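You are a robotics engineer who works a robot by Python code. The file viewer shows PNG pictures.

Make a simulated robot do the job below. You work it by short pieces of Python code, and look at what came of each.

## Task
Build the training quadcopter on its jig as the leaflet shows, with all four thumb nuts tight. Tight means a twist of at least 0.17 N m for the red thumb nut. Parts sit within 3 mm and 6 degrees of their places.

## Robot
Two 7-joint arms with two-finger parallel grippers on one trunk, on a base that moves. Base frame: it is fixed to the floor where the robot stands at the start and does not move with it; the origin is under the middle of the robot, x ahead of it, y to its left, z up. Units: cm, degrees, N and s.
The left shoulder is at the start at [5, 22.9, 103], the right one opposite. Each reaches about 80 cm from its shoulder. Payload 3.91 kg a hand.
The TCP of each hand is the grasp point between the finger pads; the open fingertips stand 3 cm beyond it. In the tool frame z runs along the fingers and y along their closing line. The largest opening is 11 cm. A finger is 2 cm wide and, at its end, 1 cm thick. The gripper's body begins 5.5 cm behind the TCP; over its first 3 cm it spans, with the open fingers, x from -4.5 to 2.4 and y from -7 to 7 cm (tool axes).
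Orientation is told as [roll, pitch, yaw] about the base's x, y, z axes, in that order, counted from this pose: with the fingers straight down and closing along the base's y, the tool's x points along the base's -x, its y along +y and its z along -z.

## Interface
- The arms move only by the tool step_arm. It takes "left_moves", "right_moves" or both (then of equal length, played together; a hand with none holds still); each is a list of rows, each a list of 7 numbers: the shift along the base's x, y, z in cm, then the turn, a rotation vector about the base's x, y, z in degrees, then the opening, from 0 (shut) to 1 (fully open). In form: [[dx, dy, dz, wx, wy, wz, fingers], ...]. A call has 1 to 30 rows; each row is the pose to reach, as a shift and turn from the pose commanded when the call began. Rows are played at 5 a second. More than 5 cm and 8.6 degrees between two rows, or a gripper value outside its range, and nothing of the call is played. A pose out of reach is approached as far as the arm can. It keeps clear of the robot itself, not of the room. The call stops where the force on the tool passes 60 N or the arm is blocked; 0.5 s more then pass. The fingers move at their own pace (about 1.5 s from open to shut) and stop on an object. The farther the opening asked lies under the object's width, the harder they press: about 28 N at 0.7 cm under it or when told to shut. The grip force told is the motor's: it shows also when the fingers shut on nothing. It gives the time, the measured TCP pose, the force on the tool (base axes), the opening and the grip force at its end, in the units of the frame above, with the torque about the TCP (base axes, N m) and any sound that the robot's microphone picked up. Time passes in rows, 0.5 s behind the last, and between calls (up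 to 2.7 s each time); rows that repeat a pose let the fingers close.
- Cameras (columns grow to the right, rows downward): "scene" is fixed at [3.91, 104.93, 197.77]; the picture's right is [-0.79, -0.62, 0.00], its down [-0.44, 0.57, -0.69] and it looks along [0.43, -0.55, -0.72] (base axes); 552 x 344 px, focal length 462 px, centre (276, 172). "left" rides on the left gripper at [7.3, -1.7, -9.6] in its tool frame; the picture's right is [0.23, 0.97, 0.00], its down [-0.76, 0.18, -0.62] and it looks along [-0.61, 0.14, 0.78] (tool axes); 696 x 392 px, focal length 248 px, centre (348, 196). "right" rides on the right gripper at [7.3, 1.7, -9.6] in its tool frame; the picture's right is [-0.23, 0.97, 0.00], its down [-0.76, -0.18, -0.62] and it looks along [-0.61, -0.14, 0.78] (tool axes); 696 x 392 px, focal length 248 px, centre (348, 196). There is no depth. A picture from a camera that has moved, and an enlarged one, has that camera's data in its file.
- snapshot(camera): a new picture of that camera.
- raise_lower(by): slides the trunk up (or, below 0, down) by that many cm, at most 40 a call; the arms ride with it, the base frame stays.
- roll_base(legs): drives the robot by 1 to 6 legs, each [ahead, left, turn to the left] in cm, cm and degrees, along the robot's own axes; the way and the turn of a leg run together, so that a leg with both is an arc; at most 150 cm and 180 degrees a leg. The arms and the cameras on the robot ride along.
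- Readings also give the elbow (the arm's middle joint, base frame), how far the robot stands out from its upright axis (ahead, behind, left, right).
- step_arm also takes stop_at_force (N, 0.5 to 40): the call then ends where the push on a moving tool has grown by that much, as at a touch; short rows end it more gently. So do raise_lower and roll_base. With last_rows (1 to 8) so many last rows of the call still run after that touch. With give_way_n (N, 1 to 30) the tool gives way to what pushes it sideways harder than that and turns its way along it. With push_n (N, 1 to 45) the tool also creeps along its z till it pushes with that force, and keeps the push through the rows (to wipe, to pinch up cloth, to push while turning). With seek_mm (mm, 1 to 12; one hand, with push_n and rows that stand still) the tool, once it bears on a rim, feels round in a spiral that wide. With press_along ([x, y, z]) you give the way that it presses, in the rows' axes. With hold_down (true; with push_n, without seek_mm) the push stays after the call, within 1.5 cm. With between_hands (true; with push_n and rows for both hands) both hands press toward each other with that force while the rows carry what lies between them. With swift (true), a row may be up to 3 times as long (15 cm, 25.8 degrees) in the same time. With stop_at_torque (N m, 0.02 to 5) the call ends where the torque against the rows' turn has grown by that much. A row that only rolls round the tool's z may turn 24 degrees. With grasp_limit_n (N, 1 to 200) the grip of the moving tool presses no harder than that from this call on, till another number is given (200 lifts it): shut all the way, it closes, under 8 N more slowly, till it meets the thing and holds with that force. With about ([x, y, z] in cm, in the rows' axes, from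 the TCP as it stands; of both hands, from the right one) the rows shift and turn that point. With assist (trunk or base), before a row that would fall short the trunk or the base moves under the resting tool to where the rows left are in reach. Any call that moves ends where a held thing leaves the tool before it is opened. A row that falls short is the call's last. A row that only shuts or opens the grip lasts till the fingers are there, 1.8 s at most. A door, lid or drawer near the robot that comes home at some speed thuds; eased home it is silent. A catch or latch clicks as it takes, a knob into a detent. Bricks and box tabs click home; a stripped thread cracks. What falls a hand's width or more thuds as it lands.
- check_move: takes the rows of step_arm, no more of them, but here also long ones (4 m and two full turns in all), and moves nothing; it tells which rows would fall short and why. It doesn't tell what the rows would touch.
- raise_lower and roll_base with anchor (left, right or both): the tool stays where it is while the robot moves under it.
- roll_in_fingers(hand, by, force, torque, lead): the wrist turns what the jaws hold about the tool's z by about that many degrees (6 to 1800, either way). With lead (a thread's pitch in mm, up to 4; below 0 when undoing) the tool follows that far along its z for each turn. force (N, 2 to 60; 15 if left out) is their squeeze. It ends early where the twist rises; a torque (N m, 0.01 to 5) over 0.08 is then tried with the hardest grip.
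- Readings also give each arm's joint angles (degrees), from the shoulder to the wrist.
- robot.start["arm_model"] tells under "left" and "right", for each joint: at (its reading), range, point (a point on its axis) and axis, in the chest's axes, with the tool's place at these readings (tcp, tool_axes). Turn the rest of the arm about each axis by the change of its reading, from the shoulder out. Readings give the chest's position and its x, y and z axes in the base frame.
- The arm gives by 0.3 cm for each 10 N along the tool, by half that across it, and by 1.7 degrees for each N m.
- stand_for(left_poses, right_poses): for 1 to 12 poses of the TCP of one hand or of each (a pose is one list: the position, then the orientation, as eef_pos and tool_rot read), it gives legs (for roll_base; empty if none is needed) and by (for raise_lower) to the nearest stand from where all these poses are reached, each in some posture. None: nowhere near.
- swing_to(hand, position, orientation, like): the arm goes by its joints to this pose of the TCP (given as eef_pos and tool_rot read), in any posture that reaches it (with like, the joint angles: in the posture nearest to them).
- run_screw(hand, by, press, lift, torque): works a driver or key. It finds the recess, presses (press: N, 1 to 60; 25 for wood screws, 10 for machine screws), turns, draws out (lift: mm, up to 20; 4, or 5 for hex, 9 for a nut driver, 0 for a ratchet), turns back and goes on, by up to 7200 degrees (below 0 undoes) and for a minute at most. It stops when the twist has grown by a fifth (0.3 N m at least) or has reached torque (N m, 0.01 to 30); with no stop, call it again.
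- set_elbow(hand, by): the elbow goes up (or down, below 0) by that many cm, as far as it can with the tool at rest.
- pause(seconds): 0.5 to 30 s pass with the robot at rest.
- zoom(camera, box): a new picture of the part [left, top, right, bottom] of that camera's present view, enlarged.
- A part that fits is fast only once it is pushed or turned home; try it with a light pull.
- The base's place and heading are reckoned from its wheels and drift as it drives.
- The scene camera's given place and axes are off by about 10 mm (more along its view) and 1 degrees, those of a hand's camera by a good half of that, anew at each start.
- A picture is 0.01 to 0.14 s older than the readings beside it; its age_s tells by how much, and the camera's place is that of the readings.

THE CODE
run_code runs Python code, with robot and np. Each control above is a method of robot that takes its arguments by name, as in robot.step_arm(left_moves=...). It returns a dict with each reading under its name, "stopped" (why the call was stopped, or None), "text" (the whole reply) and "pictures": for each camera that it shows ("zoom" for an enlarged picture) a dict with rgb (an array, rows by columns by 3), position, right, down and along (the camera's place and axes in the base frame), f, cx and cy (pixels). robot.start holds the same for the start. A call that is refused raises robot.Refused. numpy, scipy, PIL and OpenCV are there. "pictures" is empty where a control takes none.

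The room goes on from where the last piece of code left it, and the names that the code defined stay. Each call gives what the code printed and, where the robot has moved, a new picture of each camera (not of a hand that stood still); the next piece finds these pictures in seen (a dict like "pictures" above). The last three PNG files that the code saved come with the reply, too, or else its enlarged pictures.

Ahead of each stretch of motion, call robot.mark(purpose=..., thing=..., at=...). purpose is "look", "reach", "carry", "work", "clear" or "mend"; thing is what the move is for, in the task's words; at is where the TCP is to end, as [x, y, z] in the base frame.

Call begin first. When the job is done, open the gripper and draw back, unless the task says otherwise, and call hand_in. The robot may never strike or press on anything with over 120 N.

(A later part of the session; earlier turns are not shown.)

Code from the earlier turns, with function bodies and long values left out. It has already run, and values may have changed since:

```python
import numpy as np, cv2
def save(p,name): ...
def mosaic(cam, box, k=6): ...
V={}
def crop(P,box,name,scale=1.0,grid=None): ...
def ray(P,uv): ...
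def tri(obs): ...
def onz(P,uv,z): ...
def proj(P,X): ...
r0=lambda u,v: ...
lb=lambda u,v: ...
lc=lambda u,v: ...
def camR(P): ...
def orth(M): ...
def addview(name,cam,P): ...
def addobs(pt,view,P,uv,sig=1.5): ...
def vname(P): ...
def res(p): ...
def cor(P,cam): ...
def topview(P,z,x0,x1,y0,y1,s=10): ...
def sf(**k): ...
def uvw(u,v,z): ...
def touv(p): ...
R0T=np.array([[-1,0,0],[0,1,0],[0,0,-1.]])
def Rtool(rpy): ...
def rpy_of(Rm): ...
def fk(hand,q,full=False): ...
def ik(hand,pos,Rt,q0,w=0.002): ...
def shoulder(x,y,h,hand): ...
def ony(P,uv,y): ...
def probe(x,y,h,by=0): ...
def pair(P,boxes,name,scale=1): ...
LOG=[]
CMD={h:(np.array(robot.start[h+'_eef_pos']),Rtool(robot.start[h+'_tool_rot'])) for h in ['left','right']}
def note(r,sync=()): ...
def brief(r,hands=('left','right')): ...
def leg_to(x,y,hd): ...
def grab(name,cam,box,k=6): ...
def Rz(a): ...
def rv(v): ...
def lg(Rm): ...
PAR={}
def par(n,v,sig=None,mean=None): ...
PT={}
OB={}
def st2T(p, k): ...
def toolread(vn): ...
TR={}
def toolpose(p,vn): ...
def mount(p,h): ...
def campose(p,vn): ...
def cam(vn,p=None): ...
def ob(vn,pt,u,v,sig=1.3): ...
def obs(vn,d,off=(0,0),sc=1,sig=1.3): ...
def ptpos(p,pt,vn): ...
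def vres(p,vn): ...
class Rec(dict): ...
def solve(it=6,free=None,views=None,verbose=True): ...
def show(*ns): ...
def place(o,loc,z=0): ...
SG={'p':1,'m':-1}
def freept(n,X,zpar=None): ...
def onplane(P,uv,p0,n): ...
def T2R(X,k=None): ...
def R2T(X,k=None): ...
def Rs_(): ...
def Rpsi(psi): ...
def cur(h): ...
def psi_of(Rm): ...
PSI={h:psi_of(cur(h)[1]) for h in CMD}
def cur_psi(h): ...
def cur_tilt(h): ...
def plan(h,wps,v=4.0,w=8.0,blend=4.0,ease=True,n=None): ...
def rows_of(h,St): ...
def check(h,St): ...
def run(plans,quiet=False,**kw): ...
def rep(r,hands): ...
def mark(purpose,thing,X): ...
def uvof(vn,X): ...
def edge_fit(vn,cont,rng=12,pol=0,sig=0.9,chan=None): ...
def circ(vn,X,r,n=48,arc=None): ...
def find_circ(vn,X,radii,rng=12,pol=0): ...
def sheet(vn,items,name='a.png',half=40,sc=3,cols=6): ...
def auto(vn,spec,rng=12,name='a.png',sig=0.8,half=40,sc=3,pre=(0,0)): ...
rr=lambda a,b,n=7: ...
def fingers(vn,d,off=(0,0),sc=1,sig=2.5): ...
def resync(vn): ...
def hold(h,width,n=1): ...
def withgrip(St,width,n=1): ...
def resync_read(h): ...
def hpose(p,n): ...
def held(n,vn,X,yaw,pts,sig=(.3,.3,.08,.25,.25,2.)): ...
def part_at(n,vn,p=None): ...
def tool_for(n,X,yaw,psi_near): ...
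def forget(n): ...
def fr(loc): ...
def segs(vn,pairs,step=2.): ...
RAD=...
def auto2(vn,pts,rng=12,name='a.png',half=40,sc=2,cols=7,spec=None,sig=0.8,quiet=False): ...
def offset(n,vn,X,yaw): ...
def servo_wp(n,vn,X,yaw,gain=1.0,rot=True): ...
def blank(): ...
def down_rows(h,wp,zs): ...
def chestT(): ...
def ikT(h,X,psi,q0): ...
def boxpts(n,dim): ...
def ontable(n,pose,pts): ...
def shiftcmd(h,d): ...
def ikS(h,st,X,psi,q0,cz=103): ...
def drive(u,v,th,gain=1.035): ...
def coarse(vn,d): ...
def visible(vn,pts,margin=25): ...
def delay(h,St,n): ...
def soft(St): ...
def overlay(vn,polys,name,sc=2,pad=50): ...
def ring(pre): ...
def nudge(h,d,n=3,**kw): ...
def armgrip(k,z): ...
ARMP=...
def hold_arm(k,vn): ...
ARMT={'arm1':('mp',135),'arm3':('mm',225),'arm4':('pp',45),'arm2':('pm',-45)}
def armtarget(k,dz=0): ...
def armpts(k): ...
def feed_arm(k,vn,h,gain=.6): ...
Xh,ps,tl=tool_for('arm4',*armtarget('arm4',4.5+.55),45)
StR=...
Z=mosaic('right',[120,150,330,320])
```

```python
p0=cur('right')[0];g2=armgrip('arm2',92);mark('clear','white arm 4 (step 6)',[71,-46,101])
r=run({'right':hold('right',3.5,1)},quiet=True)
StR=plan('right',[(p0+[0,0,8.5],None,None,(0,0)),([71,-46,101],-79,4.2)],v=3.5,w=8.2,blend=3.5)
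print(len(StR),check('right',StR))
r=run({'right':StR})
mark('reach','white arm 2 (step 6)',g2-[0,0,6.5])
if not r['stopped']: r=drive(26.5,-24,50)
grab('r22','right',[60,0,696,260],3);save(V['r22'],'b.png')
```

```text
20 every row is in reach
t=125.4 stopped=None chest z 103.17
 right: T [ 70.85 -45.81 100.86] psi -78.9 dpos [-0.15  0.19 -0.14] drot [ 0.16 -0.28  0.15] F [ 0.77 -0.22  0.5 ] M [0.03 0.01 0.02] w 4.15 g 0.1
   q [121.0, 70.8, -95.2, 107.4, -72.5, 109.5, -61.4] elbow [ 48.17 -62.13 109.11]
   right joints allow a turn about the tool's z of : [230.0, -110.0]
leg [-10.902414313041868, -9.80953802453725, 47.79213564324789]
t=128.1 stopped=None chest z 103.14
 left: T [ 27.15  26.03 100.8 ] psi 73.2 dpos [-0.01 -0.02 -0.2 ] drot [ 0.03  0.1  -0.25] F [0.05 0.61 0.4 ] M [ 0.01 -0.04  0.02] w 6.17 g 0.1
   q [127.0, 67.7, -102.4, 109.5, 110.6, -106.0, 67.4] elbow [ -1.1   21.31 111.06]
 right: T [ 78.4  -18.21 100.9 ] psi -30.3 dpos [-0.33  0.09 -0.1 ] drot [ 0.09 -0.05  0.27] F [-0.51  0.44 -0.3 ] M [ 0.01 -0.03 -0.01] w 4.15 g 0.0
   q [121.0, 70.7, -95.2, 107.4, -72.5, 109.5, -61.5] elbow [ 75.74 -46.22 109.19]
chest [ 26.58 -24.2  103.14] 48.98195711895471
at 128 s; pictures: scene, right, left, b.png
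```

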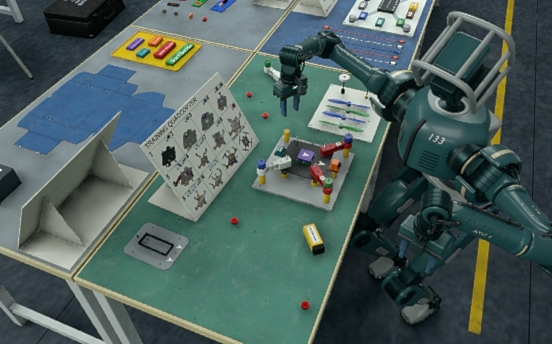

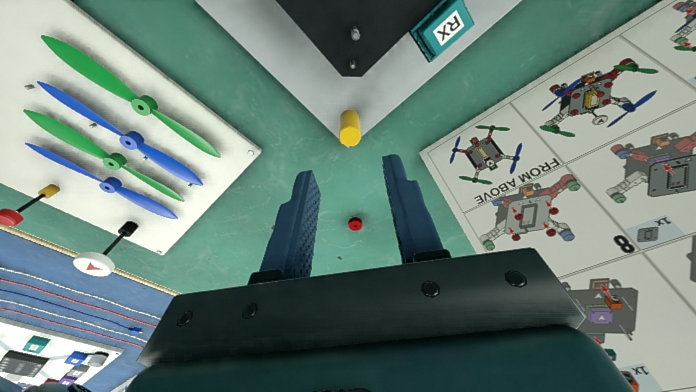

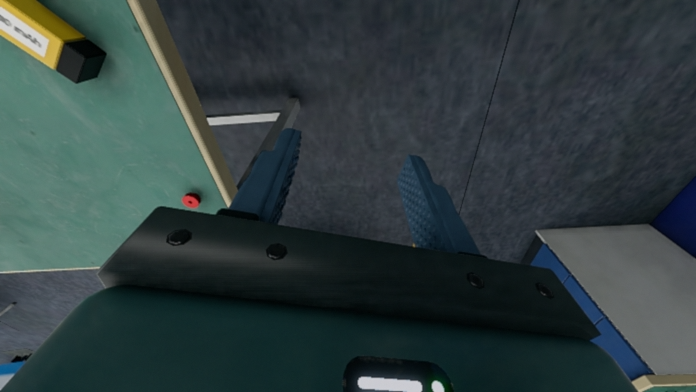

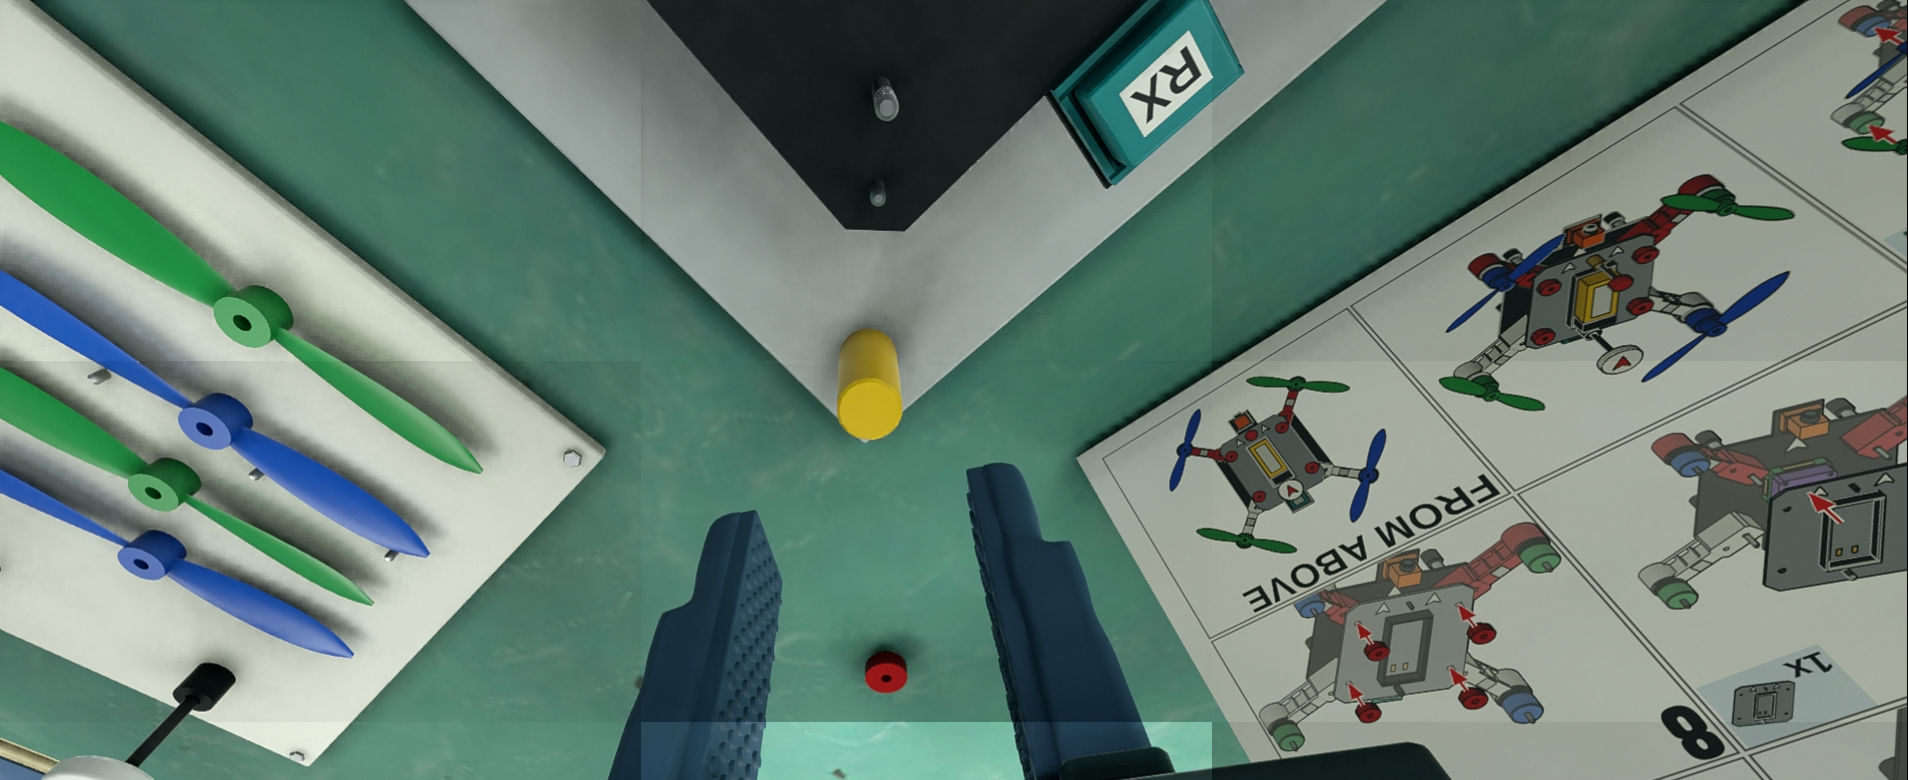

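```python
EP={};EPN=[None]
def epoch(n,views=()):
    par('df_'+n,[0,0,0],[.03,.03,.25]);EPN[0]='df_'+n
    for vn in views: EP[vn]='df_'+n
class Ov:
    def __init__(s,p,e): s.p=p;s.e=e
    def __getitem__(s,k): return s.p['frame']+s.p[s.e] if k=='frame' else s.p[k]
def pv(p,vn):
    if vn not in EP: EP[vn]=EPN[0]
    return Ov(p,EP[vn]) if EP[vn] else p
for vn in V: EP.setdefault(vn,None)
_vres0=vres
def vres(p,vn): return _vres0(pv(p,vn),vn)
def ptpos(p,pt,vn):
    X=PT[pt](pv(p,vn))
    if pt.startswith('T:'):
        t,Rt=toolpose(p,vn);X=t+Rt@X
    return X
def FR(): return PAR['frame']+(PAR[EPN[0]] if EPN[0] else 0)
def fr(loc): return place(FR(),loc,PAR['fz'][0])
def armtarget(k,dz=0):
    s_,y=ARMT[k];return fr((SG[s_[0]]*PAR['stud'][0],SG[s_[1]]*PAR['stud'][0],2.6+dz)),FR()[2]+y
epoch('a',['r21','r22'])
grab('r22','right',[0,0,480,290])
coarse('r22',dict(nutC=(355.3,226),prop1=(140.7,107.3),prop4=(107.3,187.7),post_pm=(350,136.7),stud_pm=(355.5,36.3)))
solve(5,free=['st3'],views=['r22']);OB['r22']={}
auto2('r22',['nutC','prop1','prop2','prop3','prop4','post_pm','stud_pm','pin_pm','cu_pm','cv_pm'],rng=10,cols=10)
solve(5);show('st3','df_a');print(chestT()[0],lg(chestT()[1]))
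shiftcmd('right',[-.15,.1,-.08])
g2=armgrip('arm2',92)
StR=plan('right',[(g2+[-3,6,6],PAR['arm2'][2],None),(g2,None,None)],v=3.5,blend=5)
print(len(StR),check('right',StR))
r=run({'right':StR})
grab('r23','right',[280,70,560,260])
auto2('r23',visible('r23',['arm2h1','arm2h2','arm2shaft','nutD']),rng=20,name='b.png')
solve(5);show('arm2');print(toolpose(PAR,'r23')[0]-cur('right')[0])
```

```text
r22 5 rms 0.42 []
nutC r0.29 s13 [2.1,-1.7] | prop1 r0.28 s18 [-0.0,-1.3] | prop2 r0.28 s19 [1.4,-0.5] | prop3 r0.28 s20 [1.5,-0.3] | prop4 r0.28 s19 [1.5,-0.0] | post_pm r1.00 s6 [2.7,-2.2] | stud_pm r0.15 s10 [-2.9,3.4] | pin_pm r0.10 s8 [-3.0,2.6] | cu_pm r0.00 s17 [-2.2,3.1] | cv_pm r0.00 s17 [-2.9,2.9]
r20 8 rms 0.18 []
r21 6 rms 0.23 []
r22 10 rms 0.33 []
st3 [0.074, -0.047, 2.077] +- [0.082, 0.108, 0.108]
df_a [0.03, -0.043, -0.356] +- [0.019, 0.017, 0.075]
[ 26.53 -24.14 103.14] [-0.01  0.01 48.74]
15 right hand would fall short: row 6, 7, 8, 9, 10, 11, 12, 13, 14, 15 (row 6: joint 1, 6 at its end (1 is at the shoulder); short by 3.4 cm and 0.0 degrees; another posture of the arm reaches the last pose; with assist the robot looks for a place from which the rows are in reach)
t=129.9 stopped=None chest z 102.88
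 right: T [ 84.85 -30.45 100.04] psi -30.5 dpos [-13.57  26.45   8.04] drot [0.24 0.21 0.06] F [0.53 0.07 0.  ] M [-0.01  0.02  0.06] w 4.15 g 0.1
   q [164.6, 86.7, -137.1, 102.5, -80.0, 115.7, -84.2] elbow [ 71.84 -53.99 105.64]
   right hand out of reach, approached as far as the arm can : row 5 (row 5: joint 1, 6 at its end (1 is at the shoulder); short by 0.5 cm and 0.0 degrees)
   right joints allow a turn about the tool's z of : [250.0, -80.0]
nutD r0.29 s13 [0.8,-5.9]
r21 6 rms 0.24 []
r22 10 rms 0.31 []
r23 1 rms 0.37 []
arm2 [97.441, -56.321, -30.585] +- [0.087, 0.086, 0.496]
[-13.6   26.37   8.11]
at 130 s; pictures: scene, right, a.png, b.png
```

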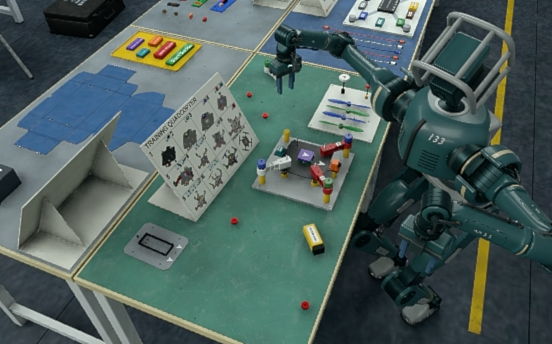

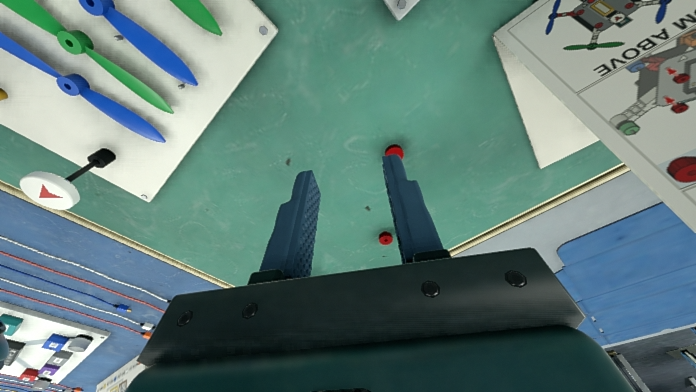

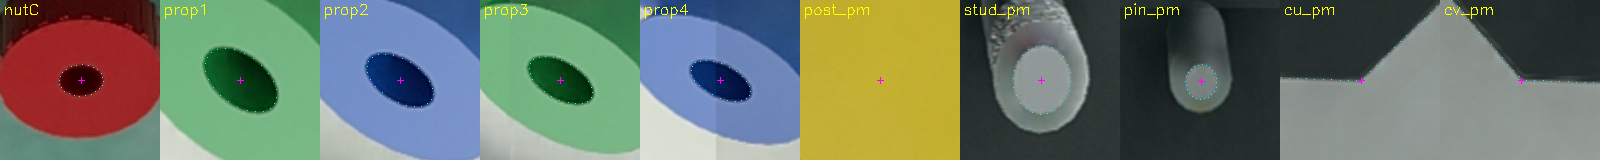

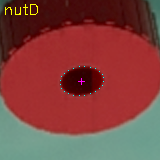

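```python
resync_read('right');PSI['right']=-30.5
_run0=run
def run(plans,quiet=False,force=False,**kw):
    if not force and len(plans)==1:
        h=list(plans)[0];t=check(h,plans[h])
        if 'every row' not in t: print('NOT RUN:',t);raise RuntimeError('check')
    r=_run0(plans,quiet,**kw)
    for h in plans:
        if any('out of reach' in k and h in k for k in r): resync_read(h);print('fell short',h)
    return r
q0=np.array(LOG[-1]['right_joint angles']);c,Rc=chestT();g2=armgrip('arm2',92)
for qq in ([140,60,-140,60,-50,75,-130],[130,70,-120,60,-60,85,-140],[110,80,-100,60,-70,90,-140]):
    q1,e,el=ikT('right',g2,PAR['arm2'][2],qq);print(q1,e,el)
    for t in np.linspace(0,1,5):
        p,Rt,P_,_=fk('right',q0+(q1-q0)*t,True);print('   ',c+Rc@p,Rc@Rt[:,2],c+Rc@P_[3])
    print('  low',*ikT('right',g2-[0,0,6.5],PAR['arm2'][2],q1));print('  high',*ikT('right',g2+[-3,6,6.5],PAR['arm2'][2],q1));print('  nutD',*ikT('right',[105,-41.3,86],-30,q1))
```

```text
[ 139.62   96.74 -109.24   54.21 -113.01  110.73 -146.5 ] 0.0 [ 70.03 -56.51 101.11]
    [ 84.87 -30.63  99.96] [-0.    0.01 -1.  ] [ 71.83 -54.24 105.52]
    [ 90.87 -34.55  99.48] [ 0.03  0.06 -1.  ] [ 71.69 -54.56 104.22]
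    [ 95.58 -40.58  97.9 ] [ 0.05  0.07 -1.  ] [ 71.34 -55.06 103.02]
    [ 98.28 -48.26  95.3 ] [ 0.05  0.04 -1.  ] [ 70.78 -55.71 101.97]
    [ 98.41 -56.9   92.  ] [-0.  0. -1.] [ 70.03 -56.51 101.11]
  low [ 138.36  101.17 -118.     56.83 -108.13  101.62 -144.64] 0.0 [ 68.85 -57.46  99.06]
  high [  67.39   98.57  -43.05   68.37  -96.27  114.   -130.85] 0.01 [ 68.72 -57.77 105.49]
  nutD [ 106.75   74.96 -111.49   43.24  -83.22   89.52 -133.82] 0.0 [ 75.64 -47.76 105.02]
[ 128.9    96.41 -101.11   54.21 -110.32  109.51 -145.98] 0.0 [ 69.85 -56.74 101.63]
    [ 84.87 -30.63  99.96] [-0.    0.01 -1.  ] [ 71.83 -54.24 105.52]
    [ 90.75 -34.33  99.19] [ 0.02  0.06 -1.  ] [ 71.72 -54.52 104.24]
    [ 95.44 -40.24  97.42] [ 0.04  0.07 -1.  ] [ 71.34 -55.06 103.1 ]
    [ 98.19 -47.98  94.88] [ 0.03  0.05 -1.  ] [ 70.7  -55.81 102.21]
    [ 98.41 -56.9   92.  ] [-0.  0. -1.] [ 69.85 -56.74 101.63]
  low [ 126.84  100.19 -111.1    56.83 -103.63   99.3  -143.97] 0.0 [ 68.69 -57.79 100.11]
  high [  67.37   98.57  -43.03   68.36  -96.27  114.   -130.85] 0.01 [ 68.72 -57.77 105.49]
  nutD [ 102.18   75.34 -103.92   43.24  -86.36   90.78 -133.71] 0.0 [ 75.65 -47.8  104.46]
[ 110.23   96.27  -86.66   54.22 -106.03  107.5  -145.28] 0.0 [ 69.58 -57.06 102.5 ]
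    [ 84.87 -30.63  99.96] [-0.    0.01 -1.  ] [ 71.83 -54.24 105.52]
    [ 90.56 -34.    98.66] [ 0.    0.06 -1.  ] [ 71.76 -54.48 104.2 ]
    [ 95.19 -39.78  96.55] [ 0.01  0.08 -1.  ] [ 71.31 -55.1  103.15]
    [ 98.   -47.65  94.1 ] [ 0.01  0.06 -1.  ] [ 70.54 -56.01 102.54]
    [ 98.41 -56.9   92.  ] [ 0.  0. -1.] [ 69.58 -57.06 102.5 ]
  low [ 107.12   99.31  -98.15   56.83  -97.11   95.81 -143.32] 0.0 [ 68.5  -58.1  101.71]
  high [  67.33   98.57  -43.     68.36  -96.27  114.   -130.85] 0.01 [ 68.72 -57.77 105.49]
  nutD [  93.22   75.6   -89.42   43.23  -92.15   93.11 -133.68] 0.0 [ 75.69 -47.81 103.44]
at 130 s; pictures: none, as the robot has not moved
```

```python
c,Rc=chestT();st=(c[0],c[1],lg(Rc)[2]);cz=c[2]+7
q1,e,el=ikS('right',st,g2,PAR['arm2'][2],[100,95,-90,55,-95,95,-145],cz);print(q1,e,el)
for t in np.linspace(0,1,5):
    p,Rt,P_,_=fk('right',q0+(q1-q0)*t,True);print('   ',c+[0,0,7]+Rc@p,Rc@Rt[:,2],c+[0,0,7]+Rc@P_[3])
q=q1
for X,ps in [(g2-[0,0,3],-30),(g2-[0,0,6.5],-30),(g2,-30),(g2+[-3,5,4],-32),([90,-44,98],-35),([85,-35,98.5],-38),([80,-25,98.5],-42),([74.4,-14.2,98.5],-45),([74.4,-14.2,91.4],-45),([90,-30,98],-40),([105,-41.3,92],-30),([105,-41.3,85.5],-30)]:
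    q,e,el=ikS('right',st,X,ps,q,cz);print(X,q,e,el)
```

```text
[  98.   99.  -93.   57.  -94.   93. -143.] 0.0 [ 68. -58. 109.]
    [ 84.87 -30.63 106.96] [-0.    0.01 -1.  ] [ 71.83 -54.24 112.52]
    [ 90.04 -32.87 103.02] [-0.05  0.08 -0.99] [ 71.71 -54.57 110.73]
    [ 94.56 -38.06  98.5 ] [-0.06  0.12 -0.99] [ 70.99 -55.48 109.42]
    [ 97.62 -46.2   94.4 ] [-0.03  0.09 -1.  ] [ 69.84 -56.76 108.91]
    [ 98.66 -56.68  92.04] [ 0.01 -0.   -1.  ] [ 68.53 -58.1  109.38]
[ 98.41 -56.9   89.  ] [  96.   99.  -99.   57.  -90.   88. -144.] 0.0 [ 68. -58. 109.]
[ 98.41 -56.9   85.5 ] [  94.   98. -105.   56.  -84.   81. -144.] 0.0 [ 69. -58. 109.]
[ 98.41 -56.9   92.  ] [  97.   99.  -93.   57.  -94.   93. -144.] 0.0 [ 68. -58. 109.]
[ 95.41 -51.9   96.  ] [  99.  103.  -86.   74.  -96.  102. -129.] 0.0 [ 67. -60. 109.]
[90, -44, 98] [ 100.  105.  -85.   95.  -91.  106. -107.] 0.0 [ 66. -60. 109.]
[85, -35, 98.5] [101. 100. -85. 109. -87. 105. -84.] 0.0 [ 68. -59. 109.]
[80, -25, 98.5] [100.  87. -86. 117. -83. 103. -59.] 0.0 [ 73. -53. 111.]
[74.4, -14.2, 98.5] [100.  67. -86. 117. -81.  99. -36.] 0.0 [ 77. -44. 112.]
[74.4, -14.2, 91.4] [ 92.  68. -91. 118. -89.  90. -36.] 0.0 [ 77. -44. 110.]
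[90, -30, 98] [ 98.  88. -86.  96. -88. 102. -83.] 0.0 [ 72. -54. 110.]
[105, -41.3, 92] [  92.   76.  -90.   43.  -91.   92. -134.] 0.0 [ 76. -48. 110.]
[105, -41.3, 85.5] [  82.   75.  -92.   42.  -84.   82. -134.] 0.0 [ 76. -47. 108.]
at 130 s; pictures: none, as the robot has not moved
```

```python
def lift(by):
    r=note(robot.raise_lower(by=by))
    for h in CMD: CMD[h]=(CMD[h][0]+[0,0,by],CMD[h][1])
    rep(r,['left','right']);return r
def swing(h,X,ps,like):
    r=note(robot.swing_to(hand=h,position=[float(x) for x in T2R(X)],orientation=[float(x) for x in rpy_of(Rs_().T@Rpsi(ps))],like=[float(x) for x in like]))
    if r['stopped']: resync_read(h)
    else: CMD[h]=(T2R(X),Rs_().T@Rpsi(ps))
    PSI[h]=ps;rep(r,[h]);return r
mark('reach','white arm 2 (step 6)',g2-[0,0,6.5])
r=lift(7);r=swing('right',g2,PAR['arm2'][2],q1)
OB.pop('r23');grab('r24','right',[280,70,600,260])
auto2('r24',visible('r24',['arm2h1','arm2h2','arm2shaft','nutD']),rng=20,name='b.png')
solve(5);show('arm2');print(toolpose(PAR,'r24')[0]-cur('right')[0])
```

```text
t=131.3 stopped=None chest z 110.11
 left: T [ 27.25  26.13 107.82] psi 73.0 dpos [-0.12  0.04 -0.18] drot [-0.04  0.22 -0.25] F [-0.05  0.22  0.8 ] M [-0.02  0.    0.  ] w 6.17 g 0.1
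   q [127.1, 67.6, -102.6, 109.5, 110.7, -106.0, 67.4] elbow [ -0.88  21.24 117.92]
 right: T [ 84.97 -30.54 107.13] psi -30.5 dpos [ 0.09 -0.05  0.09] drot [-0.05 -0.09 -0.  ] F [0.56 0.17 0.  ] M [0.   0.02 0.  ] w 4.15 g 0.2
   q [169.9, 86.4, -142.9, 102.6, -79.8, 115.1, -84.3] elbow [ 71.38 -54.22 112.89]
t=134.4 stopped=None chest z 110.4
 right: T [ 98.51 -56.9   92.09] psi -30.5 dpos [ 0.1  -0.    0.09] drot [ 0.04 -0.14  0.05] F [-0.34 -0.53  0.2 ] M [0.   0.04 0.01] w 4.15 g 0.0
   q [96.4, 99.3, -93.2, 56.8, -92.6, 91.9, -143.2] elbow [ 68.79 -58.22 110.02]
arm2h1 r0.30 s9 [1.0,5.8] | arm2h2 r0.24 s14 [0.8,5.3] | arm2shaft r0.15 s6 [0.1,4.7]
r21 6 rms 0.23 []
r22 10 rms 0.33 []
r24 3 rms 0.08 []
arm2 [97.448, -56.324, -30.64] +- [0.084, 0.082, 0.158]
[ 0.09 -0.06 -0.04]
at 134 s; pictures: scene, right, left, b.png
```

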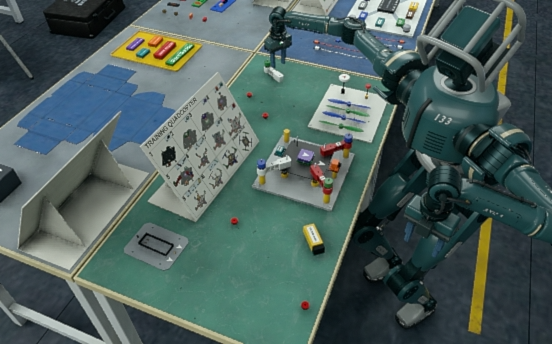

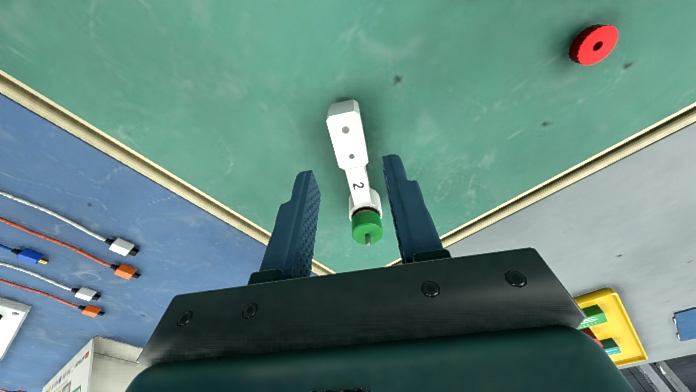

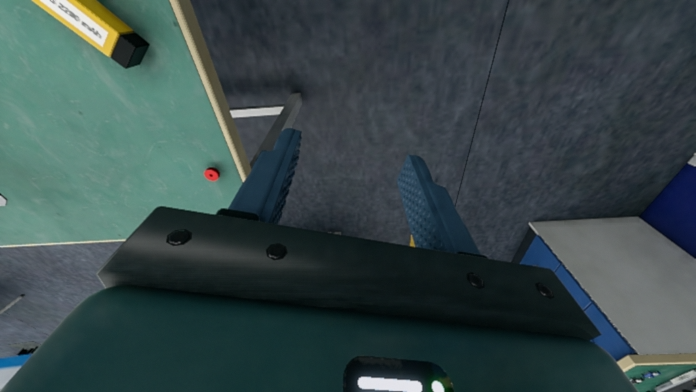

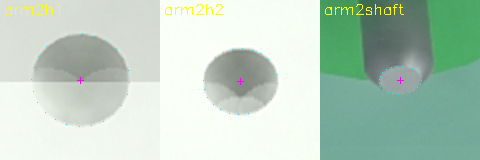

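```python
ZT=PAR['z_tab'][0];g=armgrip('arm2',ZT+3.45)
St=withgrip(plan('right',[(g+[0,0,3],PAR['arm2'][2],None,(0,0)),(g,None,None)],v=1.0,blend=1),1.4,5)
r=run({'right':St})
grab('r25','right',[290,120,410,250])
held('arm2','r25',np.r_[PAR['arm2'][:2],PAR['z_arm']],PAR['arm2'][2],ARMP,(.3,.3,.06,.25,.25,2))
auto2('r25',armpts('arm2')[:2],rng=25);solve(4);show('h_arm2');print(hpose(PAR,'arm2')[0],lg(part_at('arm2','r25')[1]))
Xh,ps,tl=tool_for('arm2',*armtarget('arm2',4.5+.55),-45);p0=cur('right')[0]
StR=soft(plan('right',[(p0+[-1,1,9],None,None),([84,-32,98.3],None,None),(Xh+[0,0,2],ps,None,tl),(Xh,None,None)],v=3.2,w=8.2,blend=4))
print(len(StR),Xh,ps,tl,check('right',StR))
```

```text
t=138.0 stopped=None chest z 110.4
 right: T [ 98.4  -56.78  85.31] psi -30.5 dpos [-0.02  0.12 -0.16] drot [-0.02 -0.22  0.1 ] F [ 0.02 -0.32  0.1 ] M [-0.01 -0.04  0.01] w 2.38 g 28.0
   q [90.9, 98.0, -104.4, 55.5, -82.5, 78.8, -143.8] elbow [ 68.55 -57.69 110.04]
   left_mean force : [0.04, 0.04, -0.03]
   right_mean force : [-0.03, -0.17, 0.09]
   right joints allow a turn about the tool's z of : [310.0, -20.0]
T:arm2_h1 r0.30 s3 [5.6,-11.6] | T:arm2_h2 r0.24 s13 [4.8,-10.9]
r22 10 rms 0.33 []
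r24 3 rms 0.08 []
r25 2 rms 0.28 []
h_arm2 [0.089, 0.07, 0.035, -0.0, 0.094, 0.065] +- [0.037, 0.013, 0.048, 0.25, 0.226, 0.269]
[1.18 0.01 0.72] [  0.03   0.09 -30.7 ]
21 [ 74.44 -14.29  96.37] -44.84836149435503 [-0.09 -0.2 ] every row is in reach
at 138 s; pictures: scene, right, a.png
```

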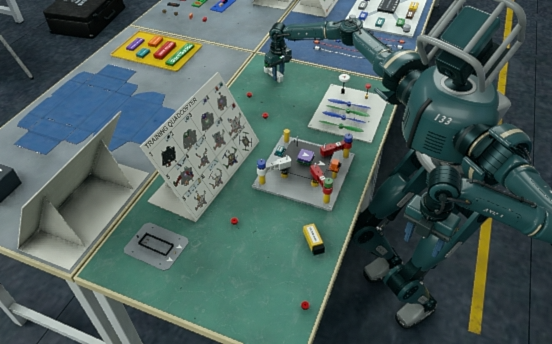

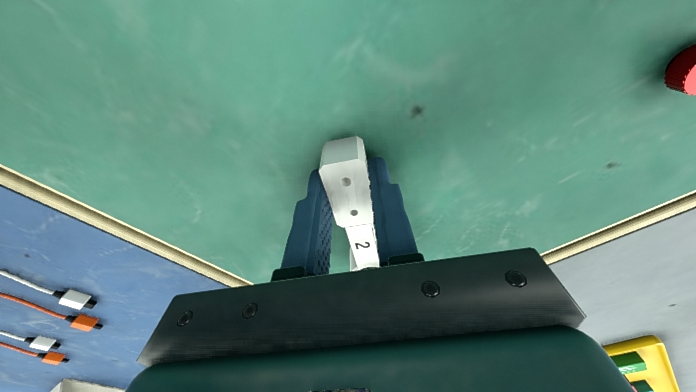

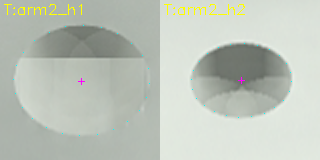

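```python
mark('carry','white arm 2 (step 6)',Xh-[0,0,5.05])
r=run({'right':StR})
grab('r26','right',[100,0,600,250]);save(cv2.resize(V['r26']['rgb'],None,fx=.35,fy=.35,interpolation=cv2.INTER_AREA),'b.png')
auto2('r26',visible('r26',['stud_mm','stud_pp','stk_pp','stk_pm','stk_mm'])+armpts('arm2')[:2],rng=22,cols=8)
solve(5);d,a=offset('arm2','r26',*armtarget('arm2'));print(toolpose(PAR,'r26')[0]-cur('right')[0]);show('v_r26','df_a')
```

```text
t=142.6 stopped=None chest z 110.17
 right: T [ 74.47 -14.25  96.37] psi -44.6 dpos [0.03 0.04 0.  ] drot [-0.05 -0.22  0.21] F [ 1.    0.67 -0.6 ] M [ 0.01  0.02 -0.02] w 2.38 g 28.5
   q [92.4, 67.9, -82.4, 117.8, -85.0, 98.4, -36.4] elbow [ 76.82 -43.9  110.95]
   right joints allow a turn about the tool's z of : [210.0, -130.0]
stud_mm r0.15 s8 [-5.7,10.0] | stk_pm r0.05 s11 [-9.2,8.3] | stk_mm r0.05 s10 [-8.1,10.1] | T:arm2_h1 r0.30 s13 [-0.0,0.5] | T:arm2_h2 r0.24 s16 [-0.2,-0.3]
r24 3 rms 0.10 []
r25 2 rms 0.17 []
r26 5 rms 0.22 []
arm2 minus target: [0.02 0.01 5.07] rot [ 0.02 -0.17  0.2 ]
[-0.   -0.02  0.04]
v_r26 [0.002, 0.064, 0.017, 0.019, 0.016, 0.009] +- [0.033, 0.035, 0.022, 0.079, 0.076, 0.067]
df_a [0.031, -0.044, -0.362] +- [0.019, 0.017, 0.065]
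at 143 s; pictures: scene, right, b.png, a.png
```

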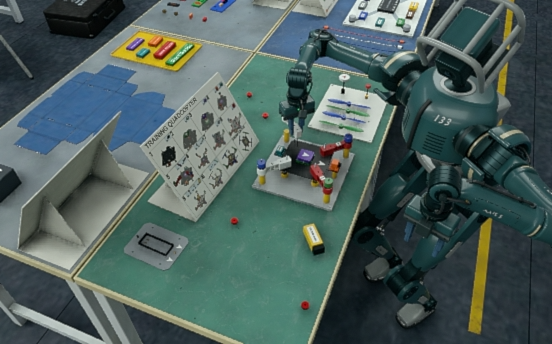

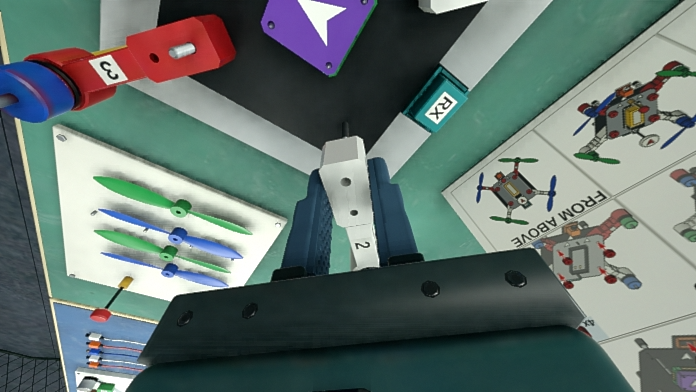

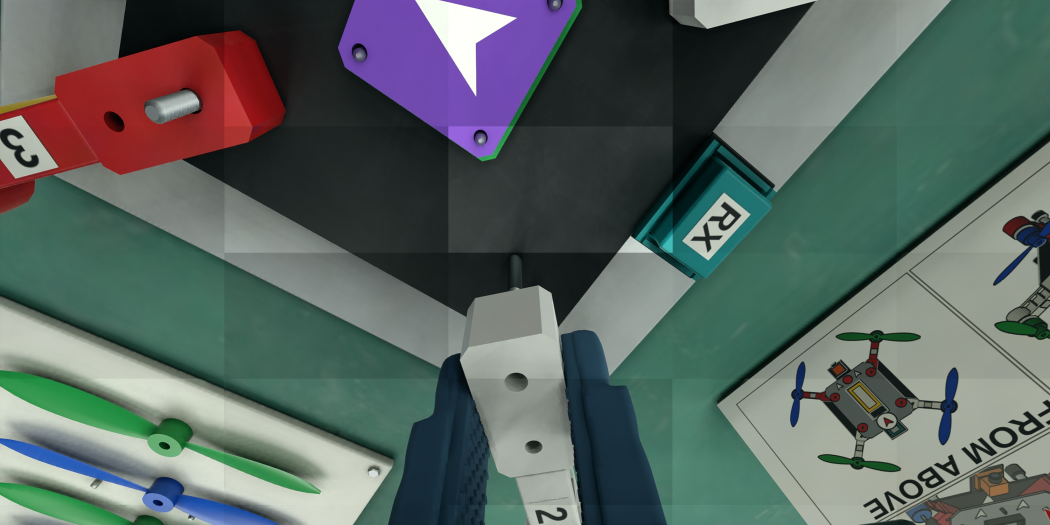

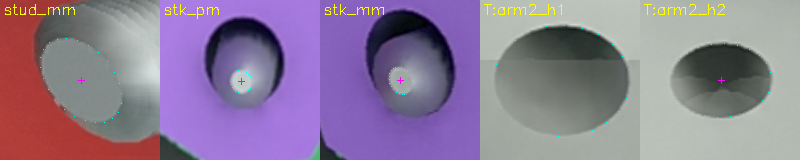

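```python
r=feed_arm('arm2','r26','right')
grab('r27','right',[60,0,500,240])
auto2('r27',visible('r27',['stud_mm','stk_pp','stk_pm','stk_mm'],15)+['T:arm2_h2'],rng=25,name='a.png',half=60)
solve(5);d,a=offset('arm2','r27',*armtarget('arm2'));show('v_r27','P_nutD','z_nut')
# nut shape from an earlier side view
Q=cam('r10');X=ptpos(PAR,'nutC','r10')
a_=np.linspace(0,2*np.pi,40);cir=lambda X,r_:[X+r_*np.array([np.cos(t),np.sin(t),0]) for t in a_]
overlay('r10',[cir(X,1.1),cir(X-[0,0,.9],1.1),cir(X-[0,0,1.3],.7)],'b.png',2)
crop(V['r4'],[2620,1330,2860,1520],'c.png',4)
```

```text
t=146.4 stopped=None chest z 110.18
 right: T [ 74.48 -14.21  91.34] psi -45.0 dpos [0.04 0.03 0.22] drot [-0.18 -0.04  0.03] F [ 0.53 -1.17  4.2 ] M [-0.02  0.08  0.  ] w 2.38 g 28.4
   q [86.2, 68.6, -85.2, 118.7, -90.7, 92.0, -36.4] elbow [ 76.96 -43.89 109.44]
   right joints allow a turn about the tool's z of : [200.0, -130.0]
stud_mm r0.15 s9 [24.0,-5.3] | stk_pp r0.05 s12 [9.2,4.1] | stk_pm r0.05 s8 [8.7,-1.5] | stk_mm r0.05 s11 [14.9,-0.4] | T:arm2_h2 r0.24 s16 [-0.1,-0.3]
r25 2 rms 0.13 []
r26 5 rms 0.18 []
r27 5 rms 0.16 []
arm2 minus target: [-0.06 -0.02  0.02] rot [-0.04  0.13 -0.08]
v_r27 [-0.026, -0.012, 0.08, -0.0, 0.047, 0.066] +- [0.028, 0.028, 0.017, 0.076, 0.072, 0.057]
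P_nutD [104.798, -40.743] +- [0.072, 0.084]
z_nut [83.409] +- [0.024]
at 146 s; pictures: scene, right, a.png, b.png, c.png
```

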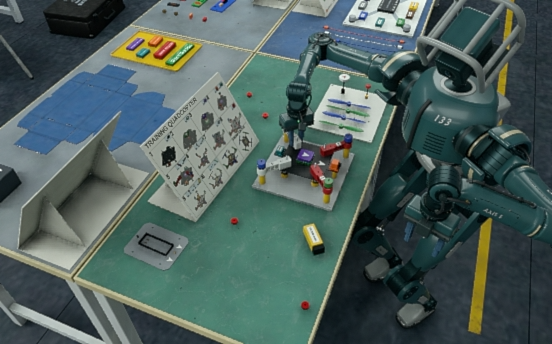

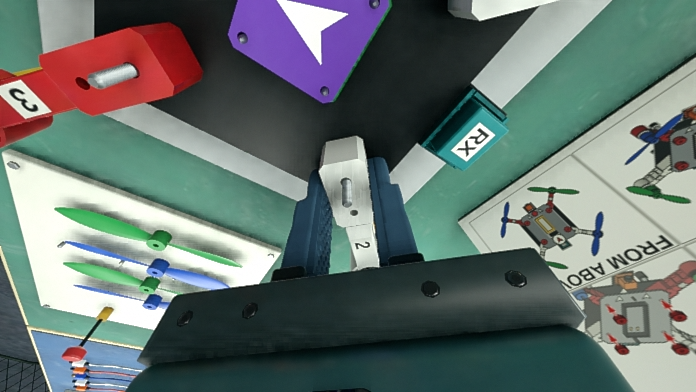

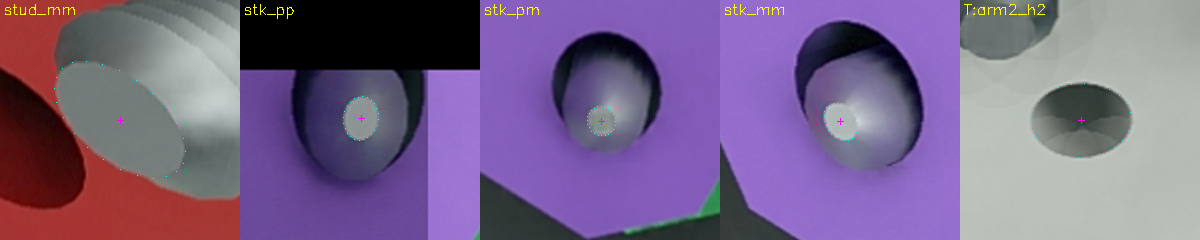

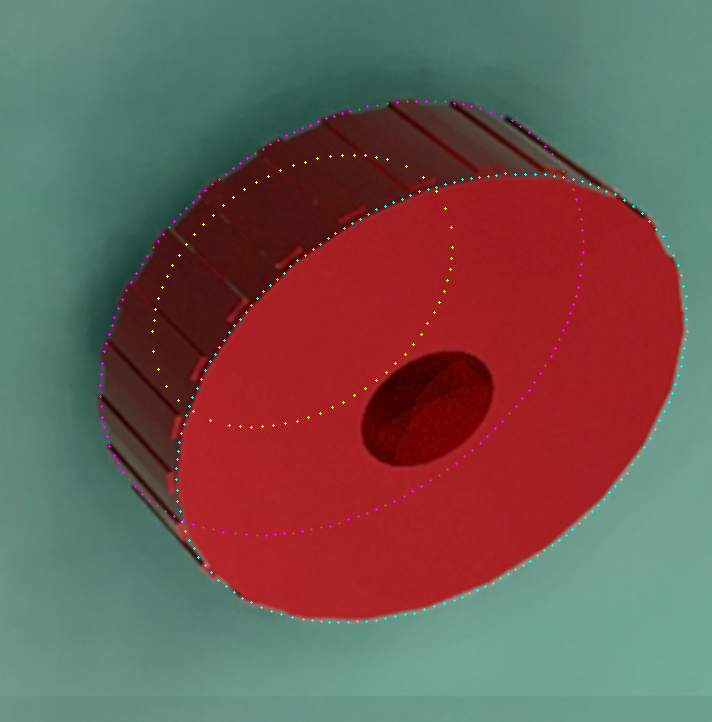

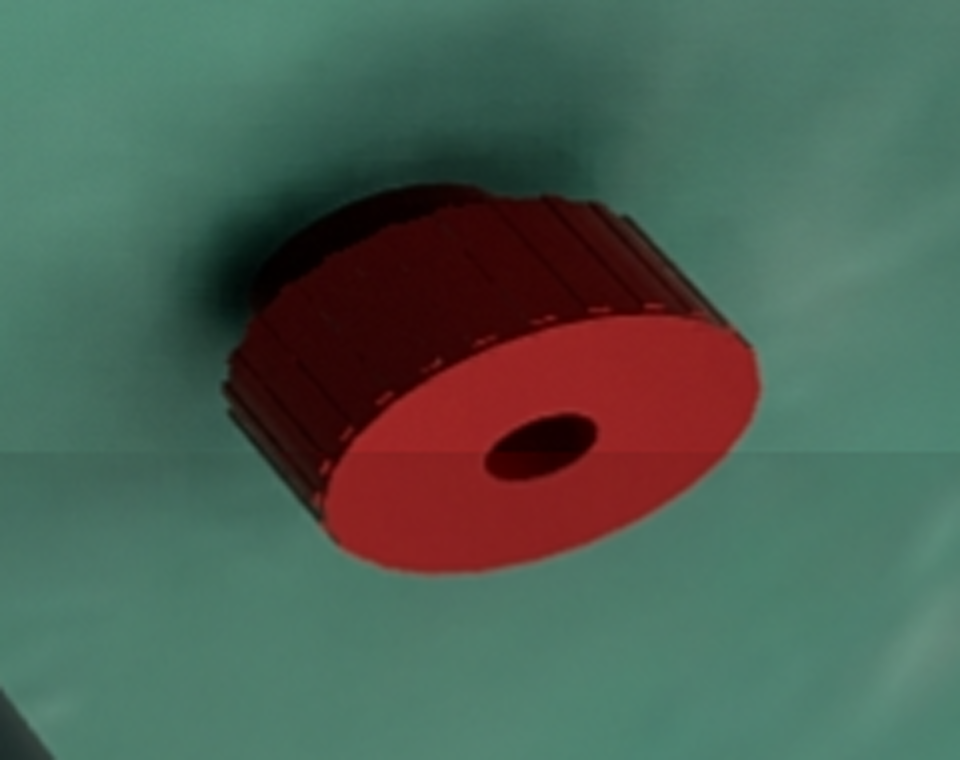

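```python
p0=cur('right')[0];mark('clear','white arm 2 (step 6)',p0+[0,0,7])
r=run({'right':hold('right',3.5,1)},quiet=True)
ZT=PAR['z_tab'][0];nD=np.r_[PAR['P_nutD'],ZT+3.55]
St=soft(plan('right',[(p0+[0,0,8.3],None,None,(0,0)),([88,-29,99],-55,None),(nD+[0,0,5],-60,3.6),(nD+[0,0,1.5],None,None)],v=3.4,blend=3.2))
mark('reach','red thumb nut (step 8)',nD)
r=run({'right':St})
grab('r28','right',[290,100,410,210])
auto2('r28',['nutD'],rng=30,name='a.png',half=130,sc=2);solve(4,verbose=0)
t,Rt=toolpose(PAR,'r28');print(ptpos(PAR,'nutD','r28')-t,t-cur('right')[0],lg(Rt@R0T.T@Rz(60)))
```

```text
t=151.7 stopped=None chest z 110.38
 right: T [104.7  -40.87  87.25] psi -60.1 dpos [-0.1  -0.13  0.18] drot [-0.31 -0.06 -0.14] F [ 0.26 -1.    0.4 ] M [-0.04  0.05 -0.01] w 3.57 g 0.1
   q [77.0, 75.6, -80.6, 44.7, -90.3, 85.4, -102.4] elbow [ 75.74 -47.79 108.78]
   right joints allow a turn about the tool's z of : [270.0, -70.0]
nutD r0.29 s16 [-7.0,1.1]
[ 0.06  0.15 -3.77] [-0.09 -0.16  0.11] [-0.21 -0.07 -0.12]
at 152 s; pictures: scene, right, a.png
```

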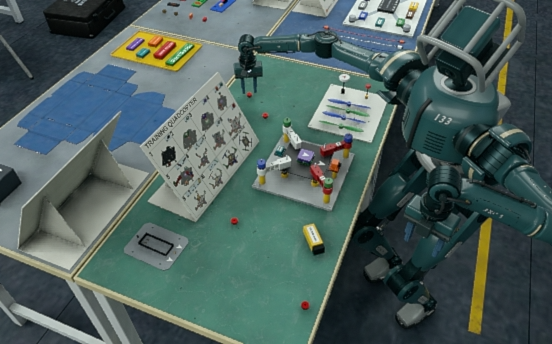

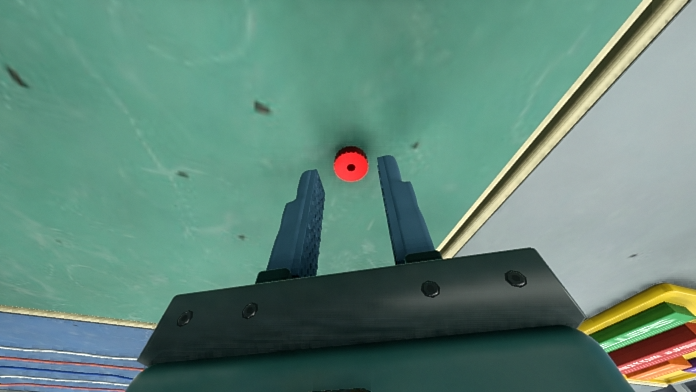

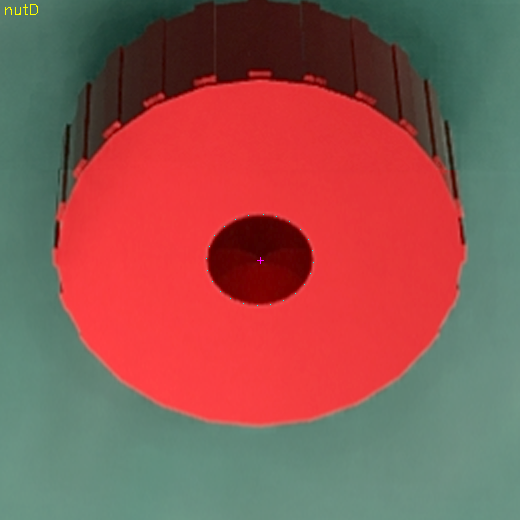

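```python
def point_wp(vn,pt,zt,gain=.6):
    h=V[vn]['cam'];t,Rt=toolpose(PAR,vn);X=ptpos(PAR,pt,vn);pc,_=cur(h)
    ax=t+Rt[:,2]*((X[2]-t[2])/Rt[2,2]);d=X-ax;d[2]=0
    return np.r_[pc[:2]+gain*d[:2],zt-gain*(t[2]-pc[2])]
def in_tool(vn,pt):
    t,Rt=toolpose(PAR,vn);return Rt.T@(ptpos(PAR,pt,vn)-t)
r=run({'right':plan('right',[(point_wp('r28','nutD',ZT+3.55),)],v=.6)})
grab('r29','right',[290,125,410,235])
auto2('r29',['nutD'],rng=30,name='a.png',half=130,sc=1);solve(4,verbose=0);print(in_tool('r29','nutD'))
```

```text
t=153.0 stopped=None chest z 110.38
 right: T [104.8  -40.6   85.63] psi -59.9 dpos [-0.05  0.03  0.12] drot [-0.17 -0.1   0.06] F [1.21 0.31 0.2 ] M [-0.   -0.01 -0.03] w 3.57 g 0.1
   q [74.7, 74.5, -80.8, 43.1, -88.9, 83.2, -103.1] elbow [ 75.57 -47.28 108.27]
   right joints allow a turn about the tool's z of : [270.0, -70.0]
nutD r0.29 s18 [-3.8,-8.1]
[ 0.02 -0.07  2.2 ]
at 153 s; pictures: scene, right, a.png
```

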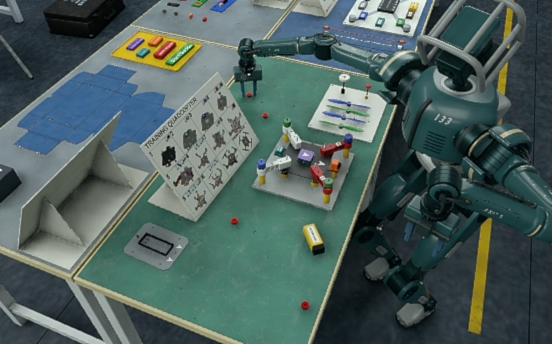

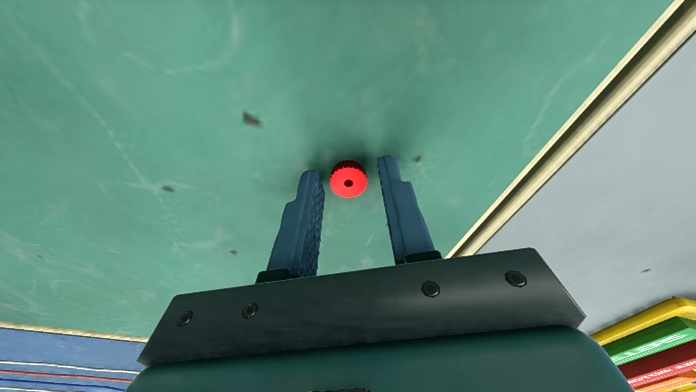

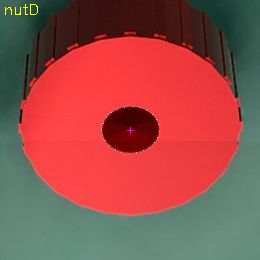

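```python
r=run({'right':hold('right',1.3,2)})
grab('r30','right',[290,125,410,235])
NUT={'c':(0,0,0)}
def hold_nut(n,vn):
    held(n,vn,ptpos(PAR,n,vn),0,NUT,(.3,.3,.04,.2,.2,1));RAD[f'T:{n}_c']=([.29],1)
    auto2(vn,[f'T:{n}_c'],rng=25,name='a.png',half=130,sc=1);solve(3,verbose=0);print(hpose(PAR,n)[0])
hold_nut('nutD','r30')
p0=cur('right')[0]
St=plan('right',[(p0+[-2,1,9],None,None,(0,0)),([88,-27,100],-15,None),([73,-7,101],40,None)],v=3.5,blend=4)
mark('carry','red thumb nut (step 8)',[73,-7,101])
r=run({'right':St})
mark('reach','top plate (step 7)',[99.7,38,85.4])
if not r['stopped']: r=drive(26.8,10,-35,1.025)
```

```text
t=154.0 stopped=None chest z 110.38
 right: T [104.8  -40.62  85.59] psi -59.9 dpos [-0.05  0.02  0.08] drot [-0.17 -0.1   0.06] F [0.71 0.34 0.  ] M [-0.02 -0.03  0.  ] w 2.09 g 22.7
   q [74.6, 74.5, -80.8, 43.1, -88.9, 83.1, -103.1] elbow [ 75.63 -47.42 108.13]
   left_mean force : [0.23, 0.2, 0.14]
   right_mean force : [-0.05, 0.09, -0.11]
   right joints allow a turn about the tool's z of : [270.0, -70.0]
T:nutD_c r0.29 s17 [3.5,-3.9]
[ 0.01 -0.01  2.12]
t=158.0 stopped=None chest z 110.34
 right: T [ 72.88  -6.97 101.17] psi 40.1 dpos [-0.12  0.03  0.17] drot [ 0.14 -0.01  0.07] F [ 0.19 -0.46 -0.2 ] M [-0.02  0.03 -0.01] w 2.09 g 24.0
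   q [94.9, 52.5, -78.2, 106.7, -82.4, 103.9, -115.8] elbow [ 77.97 -35.69 112.76]
   right joints allow a turn about the tool's z of : [290.0, -50.0]
leg [4.682577001155681, 36.98182526815937, -81.71377084022922]
t=161.9 stopped=None chest z 110.35
 left: T [ 76.02  16.9  107.91] psi -8.2 dpos [ 0.17 -0.1  -0.09] drot [ 0.2  -0.03 -0.24] F [ 0.48 -0.14 -0.6 ] M [-0.04  0.02 -0.02] w 6.17 g 0.2
   q [127.6, 67.7, -103.6, 109.7, 110.6, -105.4, 67.3] elbow [ 66.93  44.41 118.08]
 right: T [ 50.23 -33.12 101.22] psi -41.2 dpos [0.11 0.11 0.22] drot [ 0.21  0.08 -0.02] F [ 0.99  0.54 -0.3 ] M [0.03 0.   0.06] w 2.09 g 23.4
   q [95.0, 52.3, -78.3, 106.5, -82.3, 104.2, -115.8] elbow [ 22.87 -42.62 112.6 ]
   cut short : leg 1
chest [ 26.14  10.   110.35] -32.39109243688795
at 162 s; pictures: scene, right, left, a.png
```

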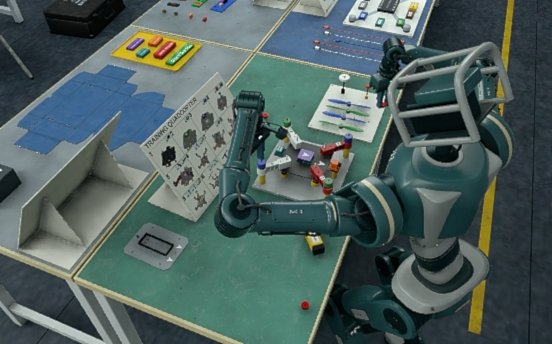

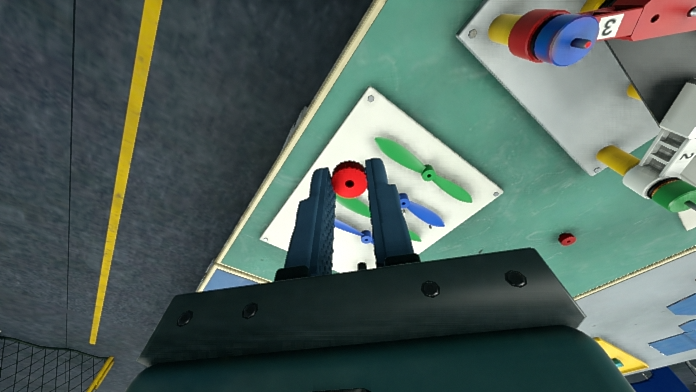

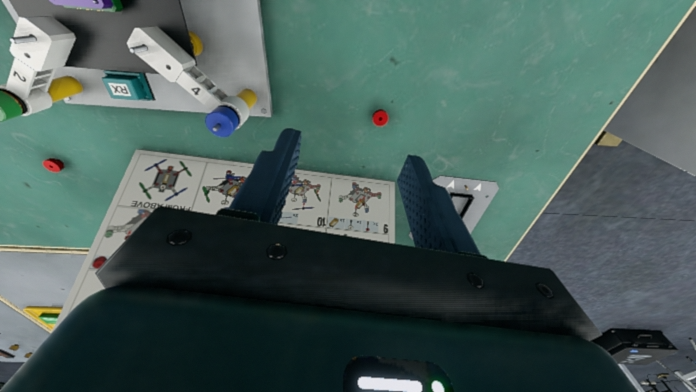

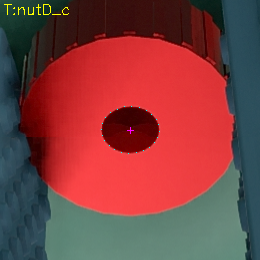

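```python
print(LOG[-1]['text'])
save(mosaic('scene',[290,170,500,344],5),'a.png')
```

```text
t: 161.9
left_eef_pos: [69.28, 38.0, 107.91]
left_tool_rot: [0.2, 0.0, 8.2]
left_wrist_force: [0.5, 0.0, -0.6]
left_moment: [-0.04, 0.01, -0.02]
left_width: 6.17
left_finger_force: 0.2
left_joint angles: [127.6, 67.7, -103.6, 109.7, 110.6, -105.4, 67.3]
left_elbow: [52.81, 61.83, 118.08]
right_eef_pos: [58.64, -17.26, 101.22]
right_tool_rot: [0.1, 0.2, -24.8]
right_wrist_force: [0.8, 0.8, -0.3]
right_moment: [0.03, 0.01, 0.06]
right_width: 2.09
right_finger_force: 23.4
right_joint angles: [95.0, 52.3, -78.3, 106.5, -82.3, 104.2, -115.8]
right_elbow: [35.06, -34.09, 112.6]
trunk travel left (down, up): [-32.4, 17.9]
robot x, y, heading: [23.33, 17.05, -16.0]
stands out: [48.2, 29.5, 57.4, 52.9]
chest position: [23.37, 17.32, 110.35]
chest axes: [[0.9612, -0.276, 0.0002], [0.276, 0.9612, -0.0002], [-0.0001, 0.0002, 1.0]]
cut short: leg 1
at 162 s; pictures: a.png
```

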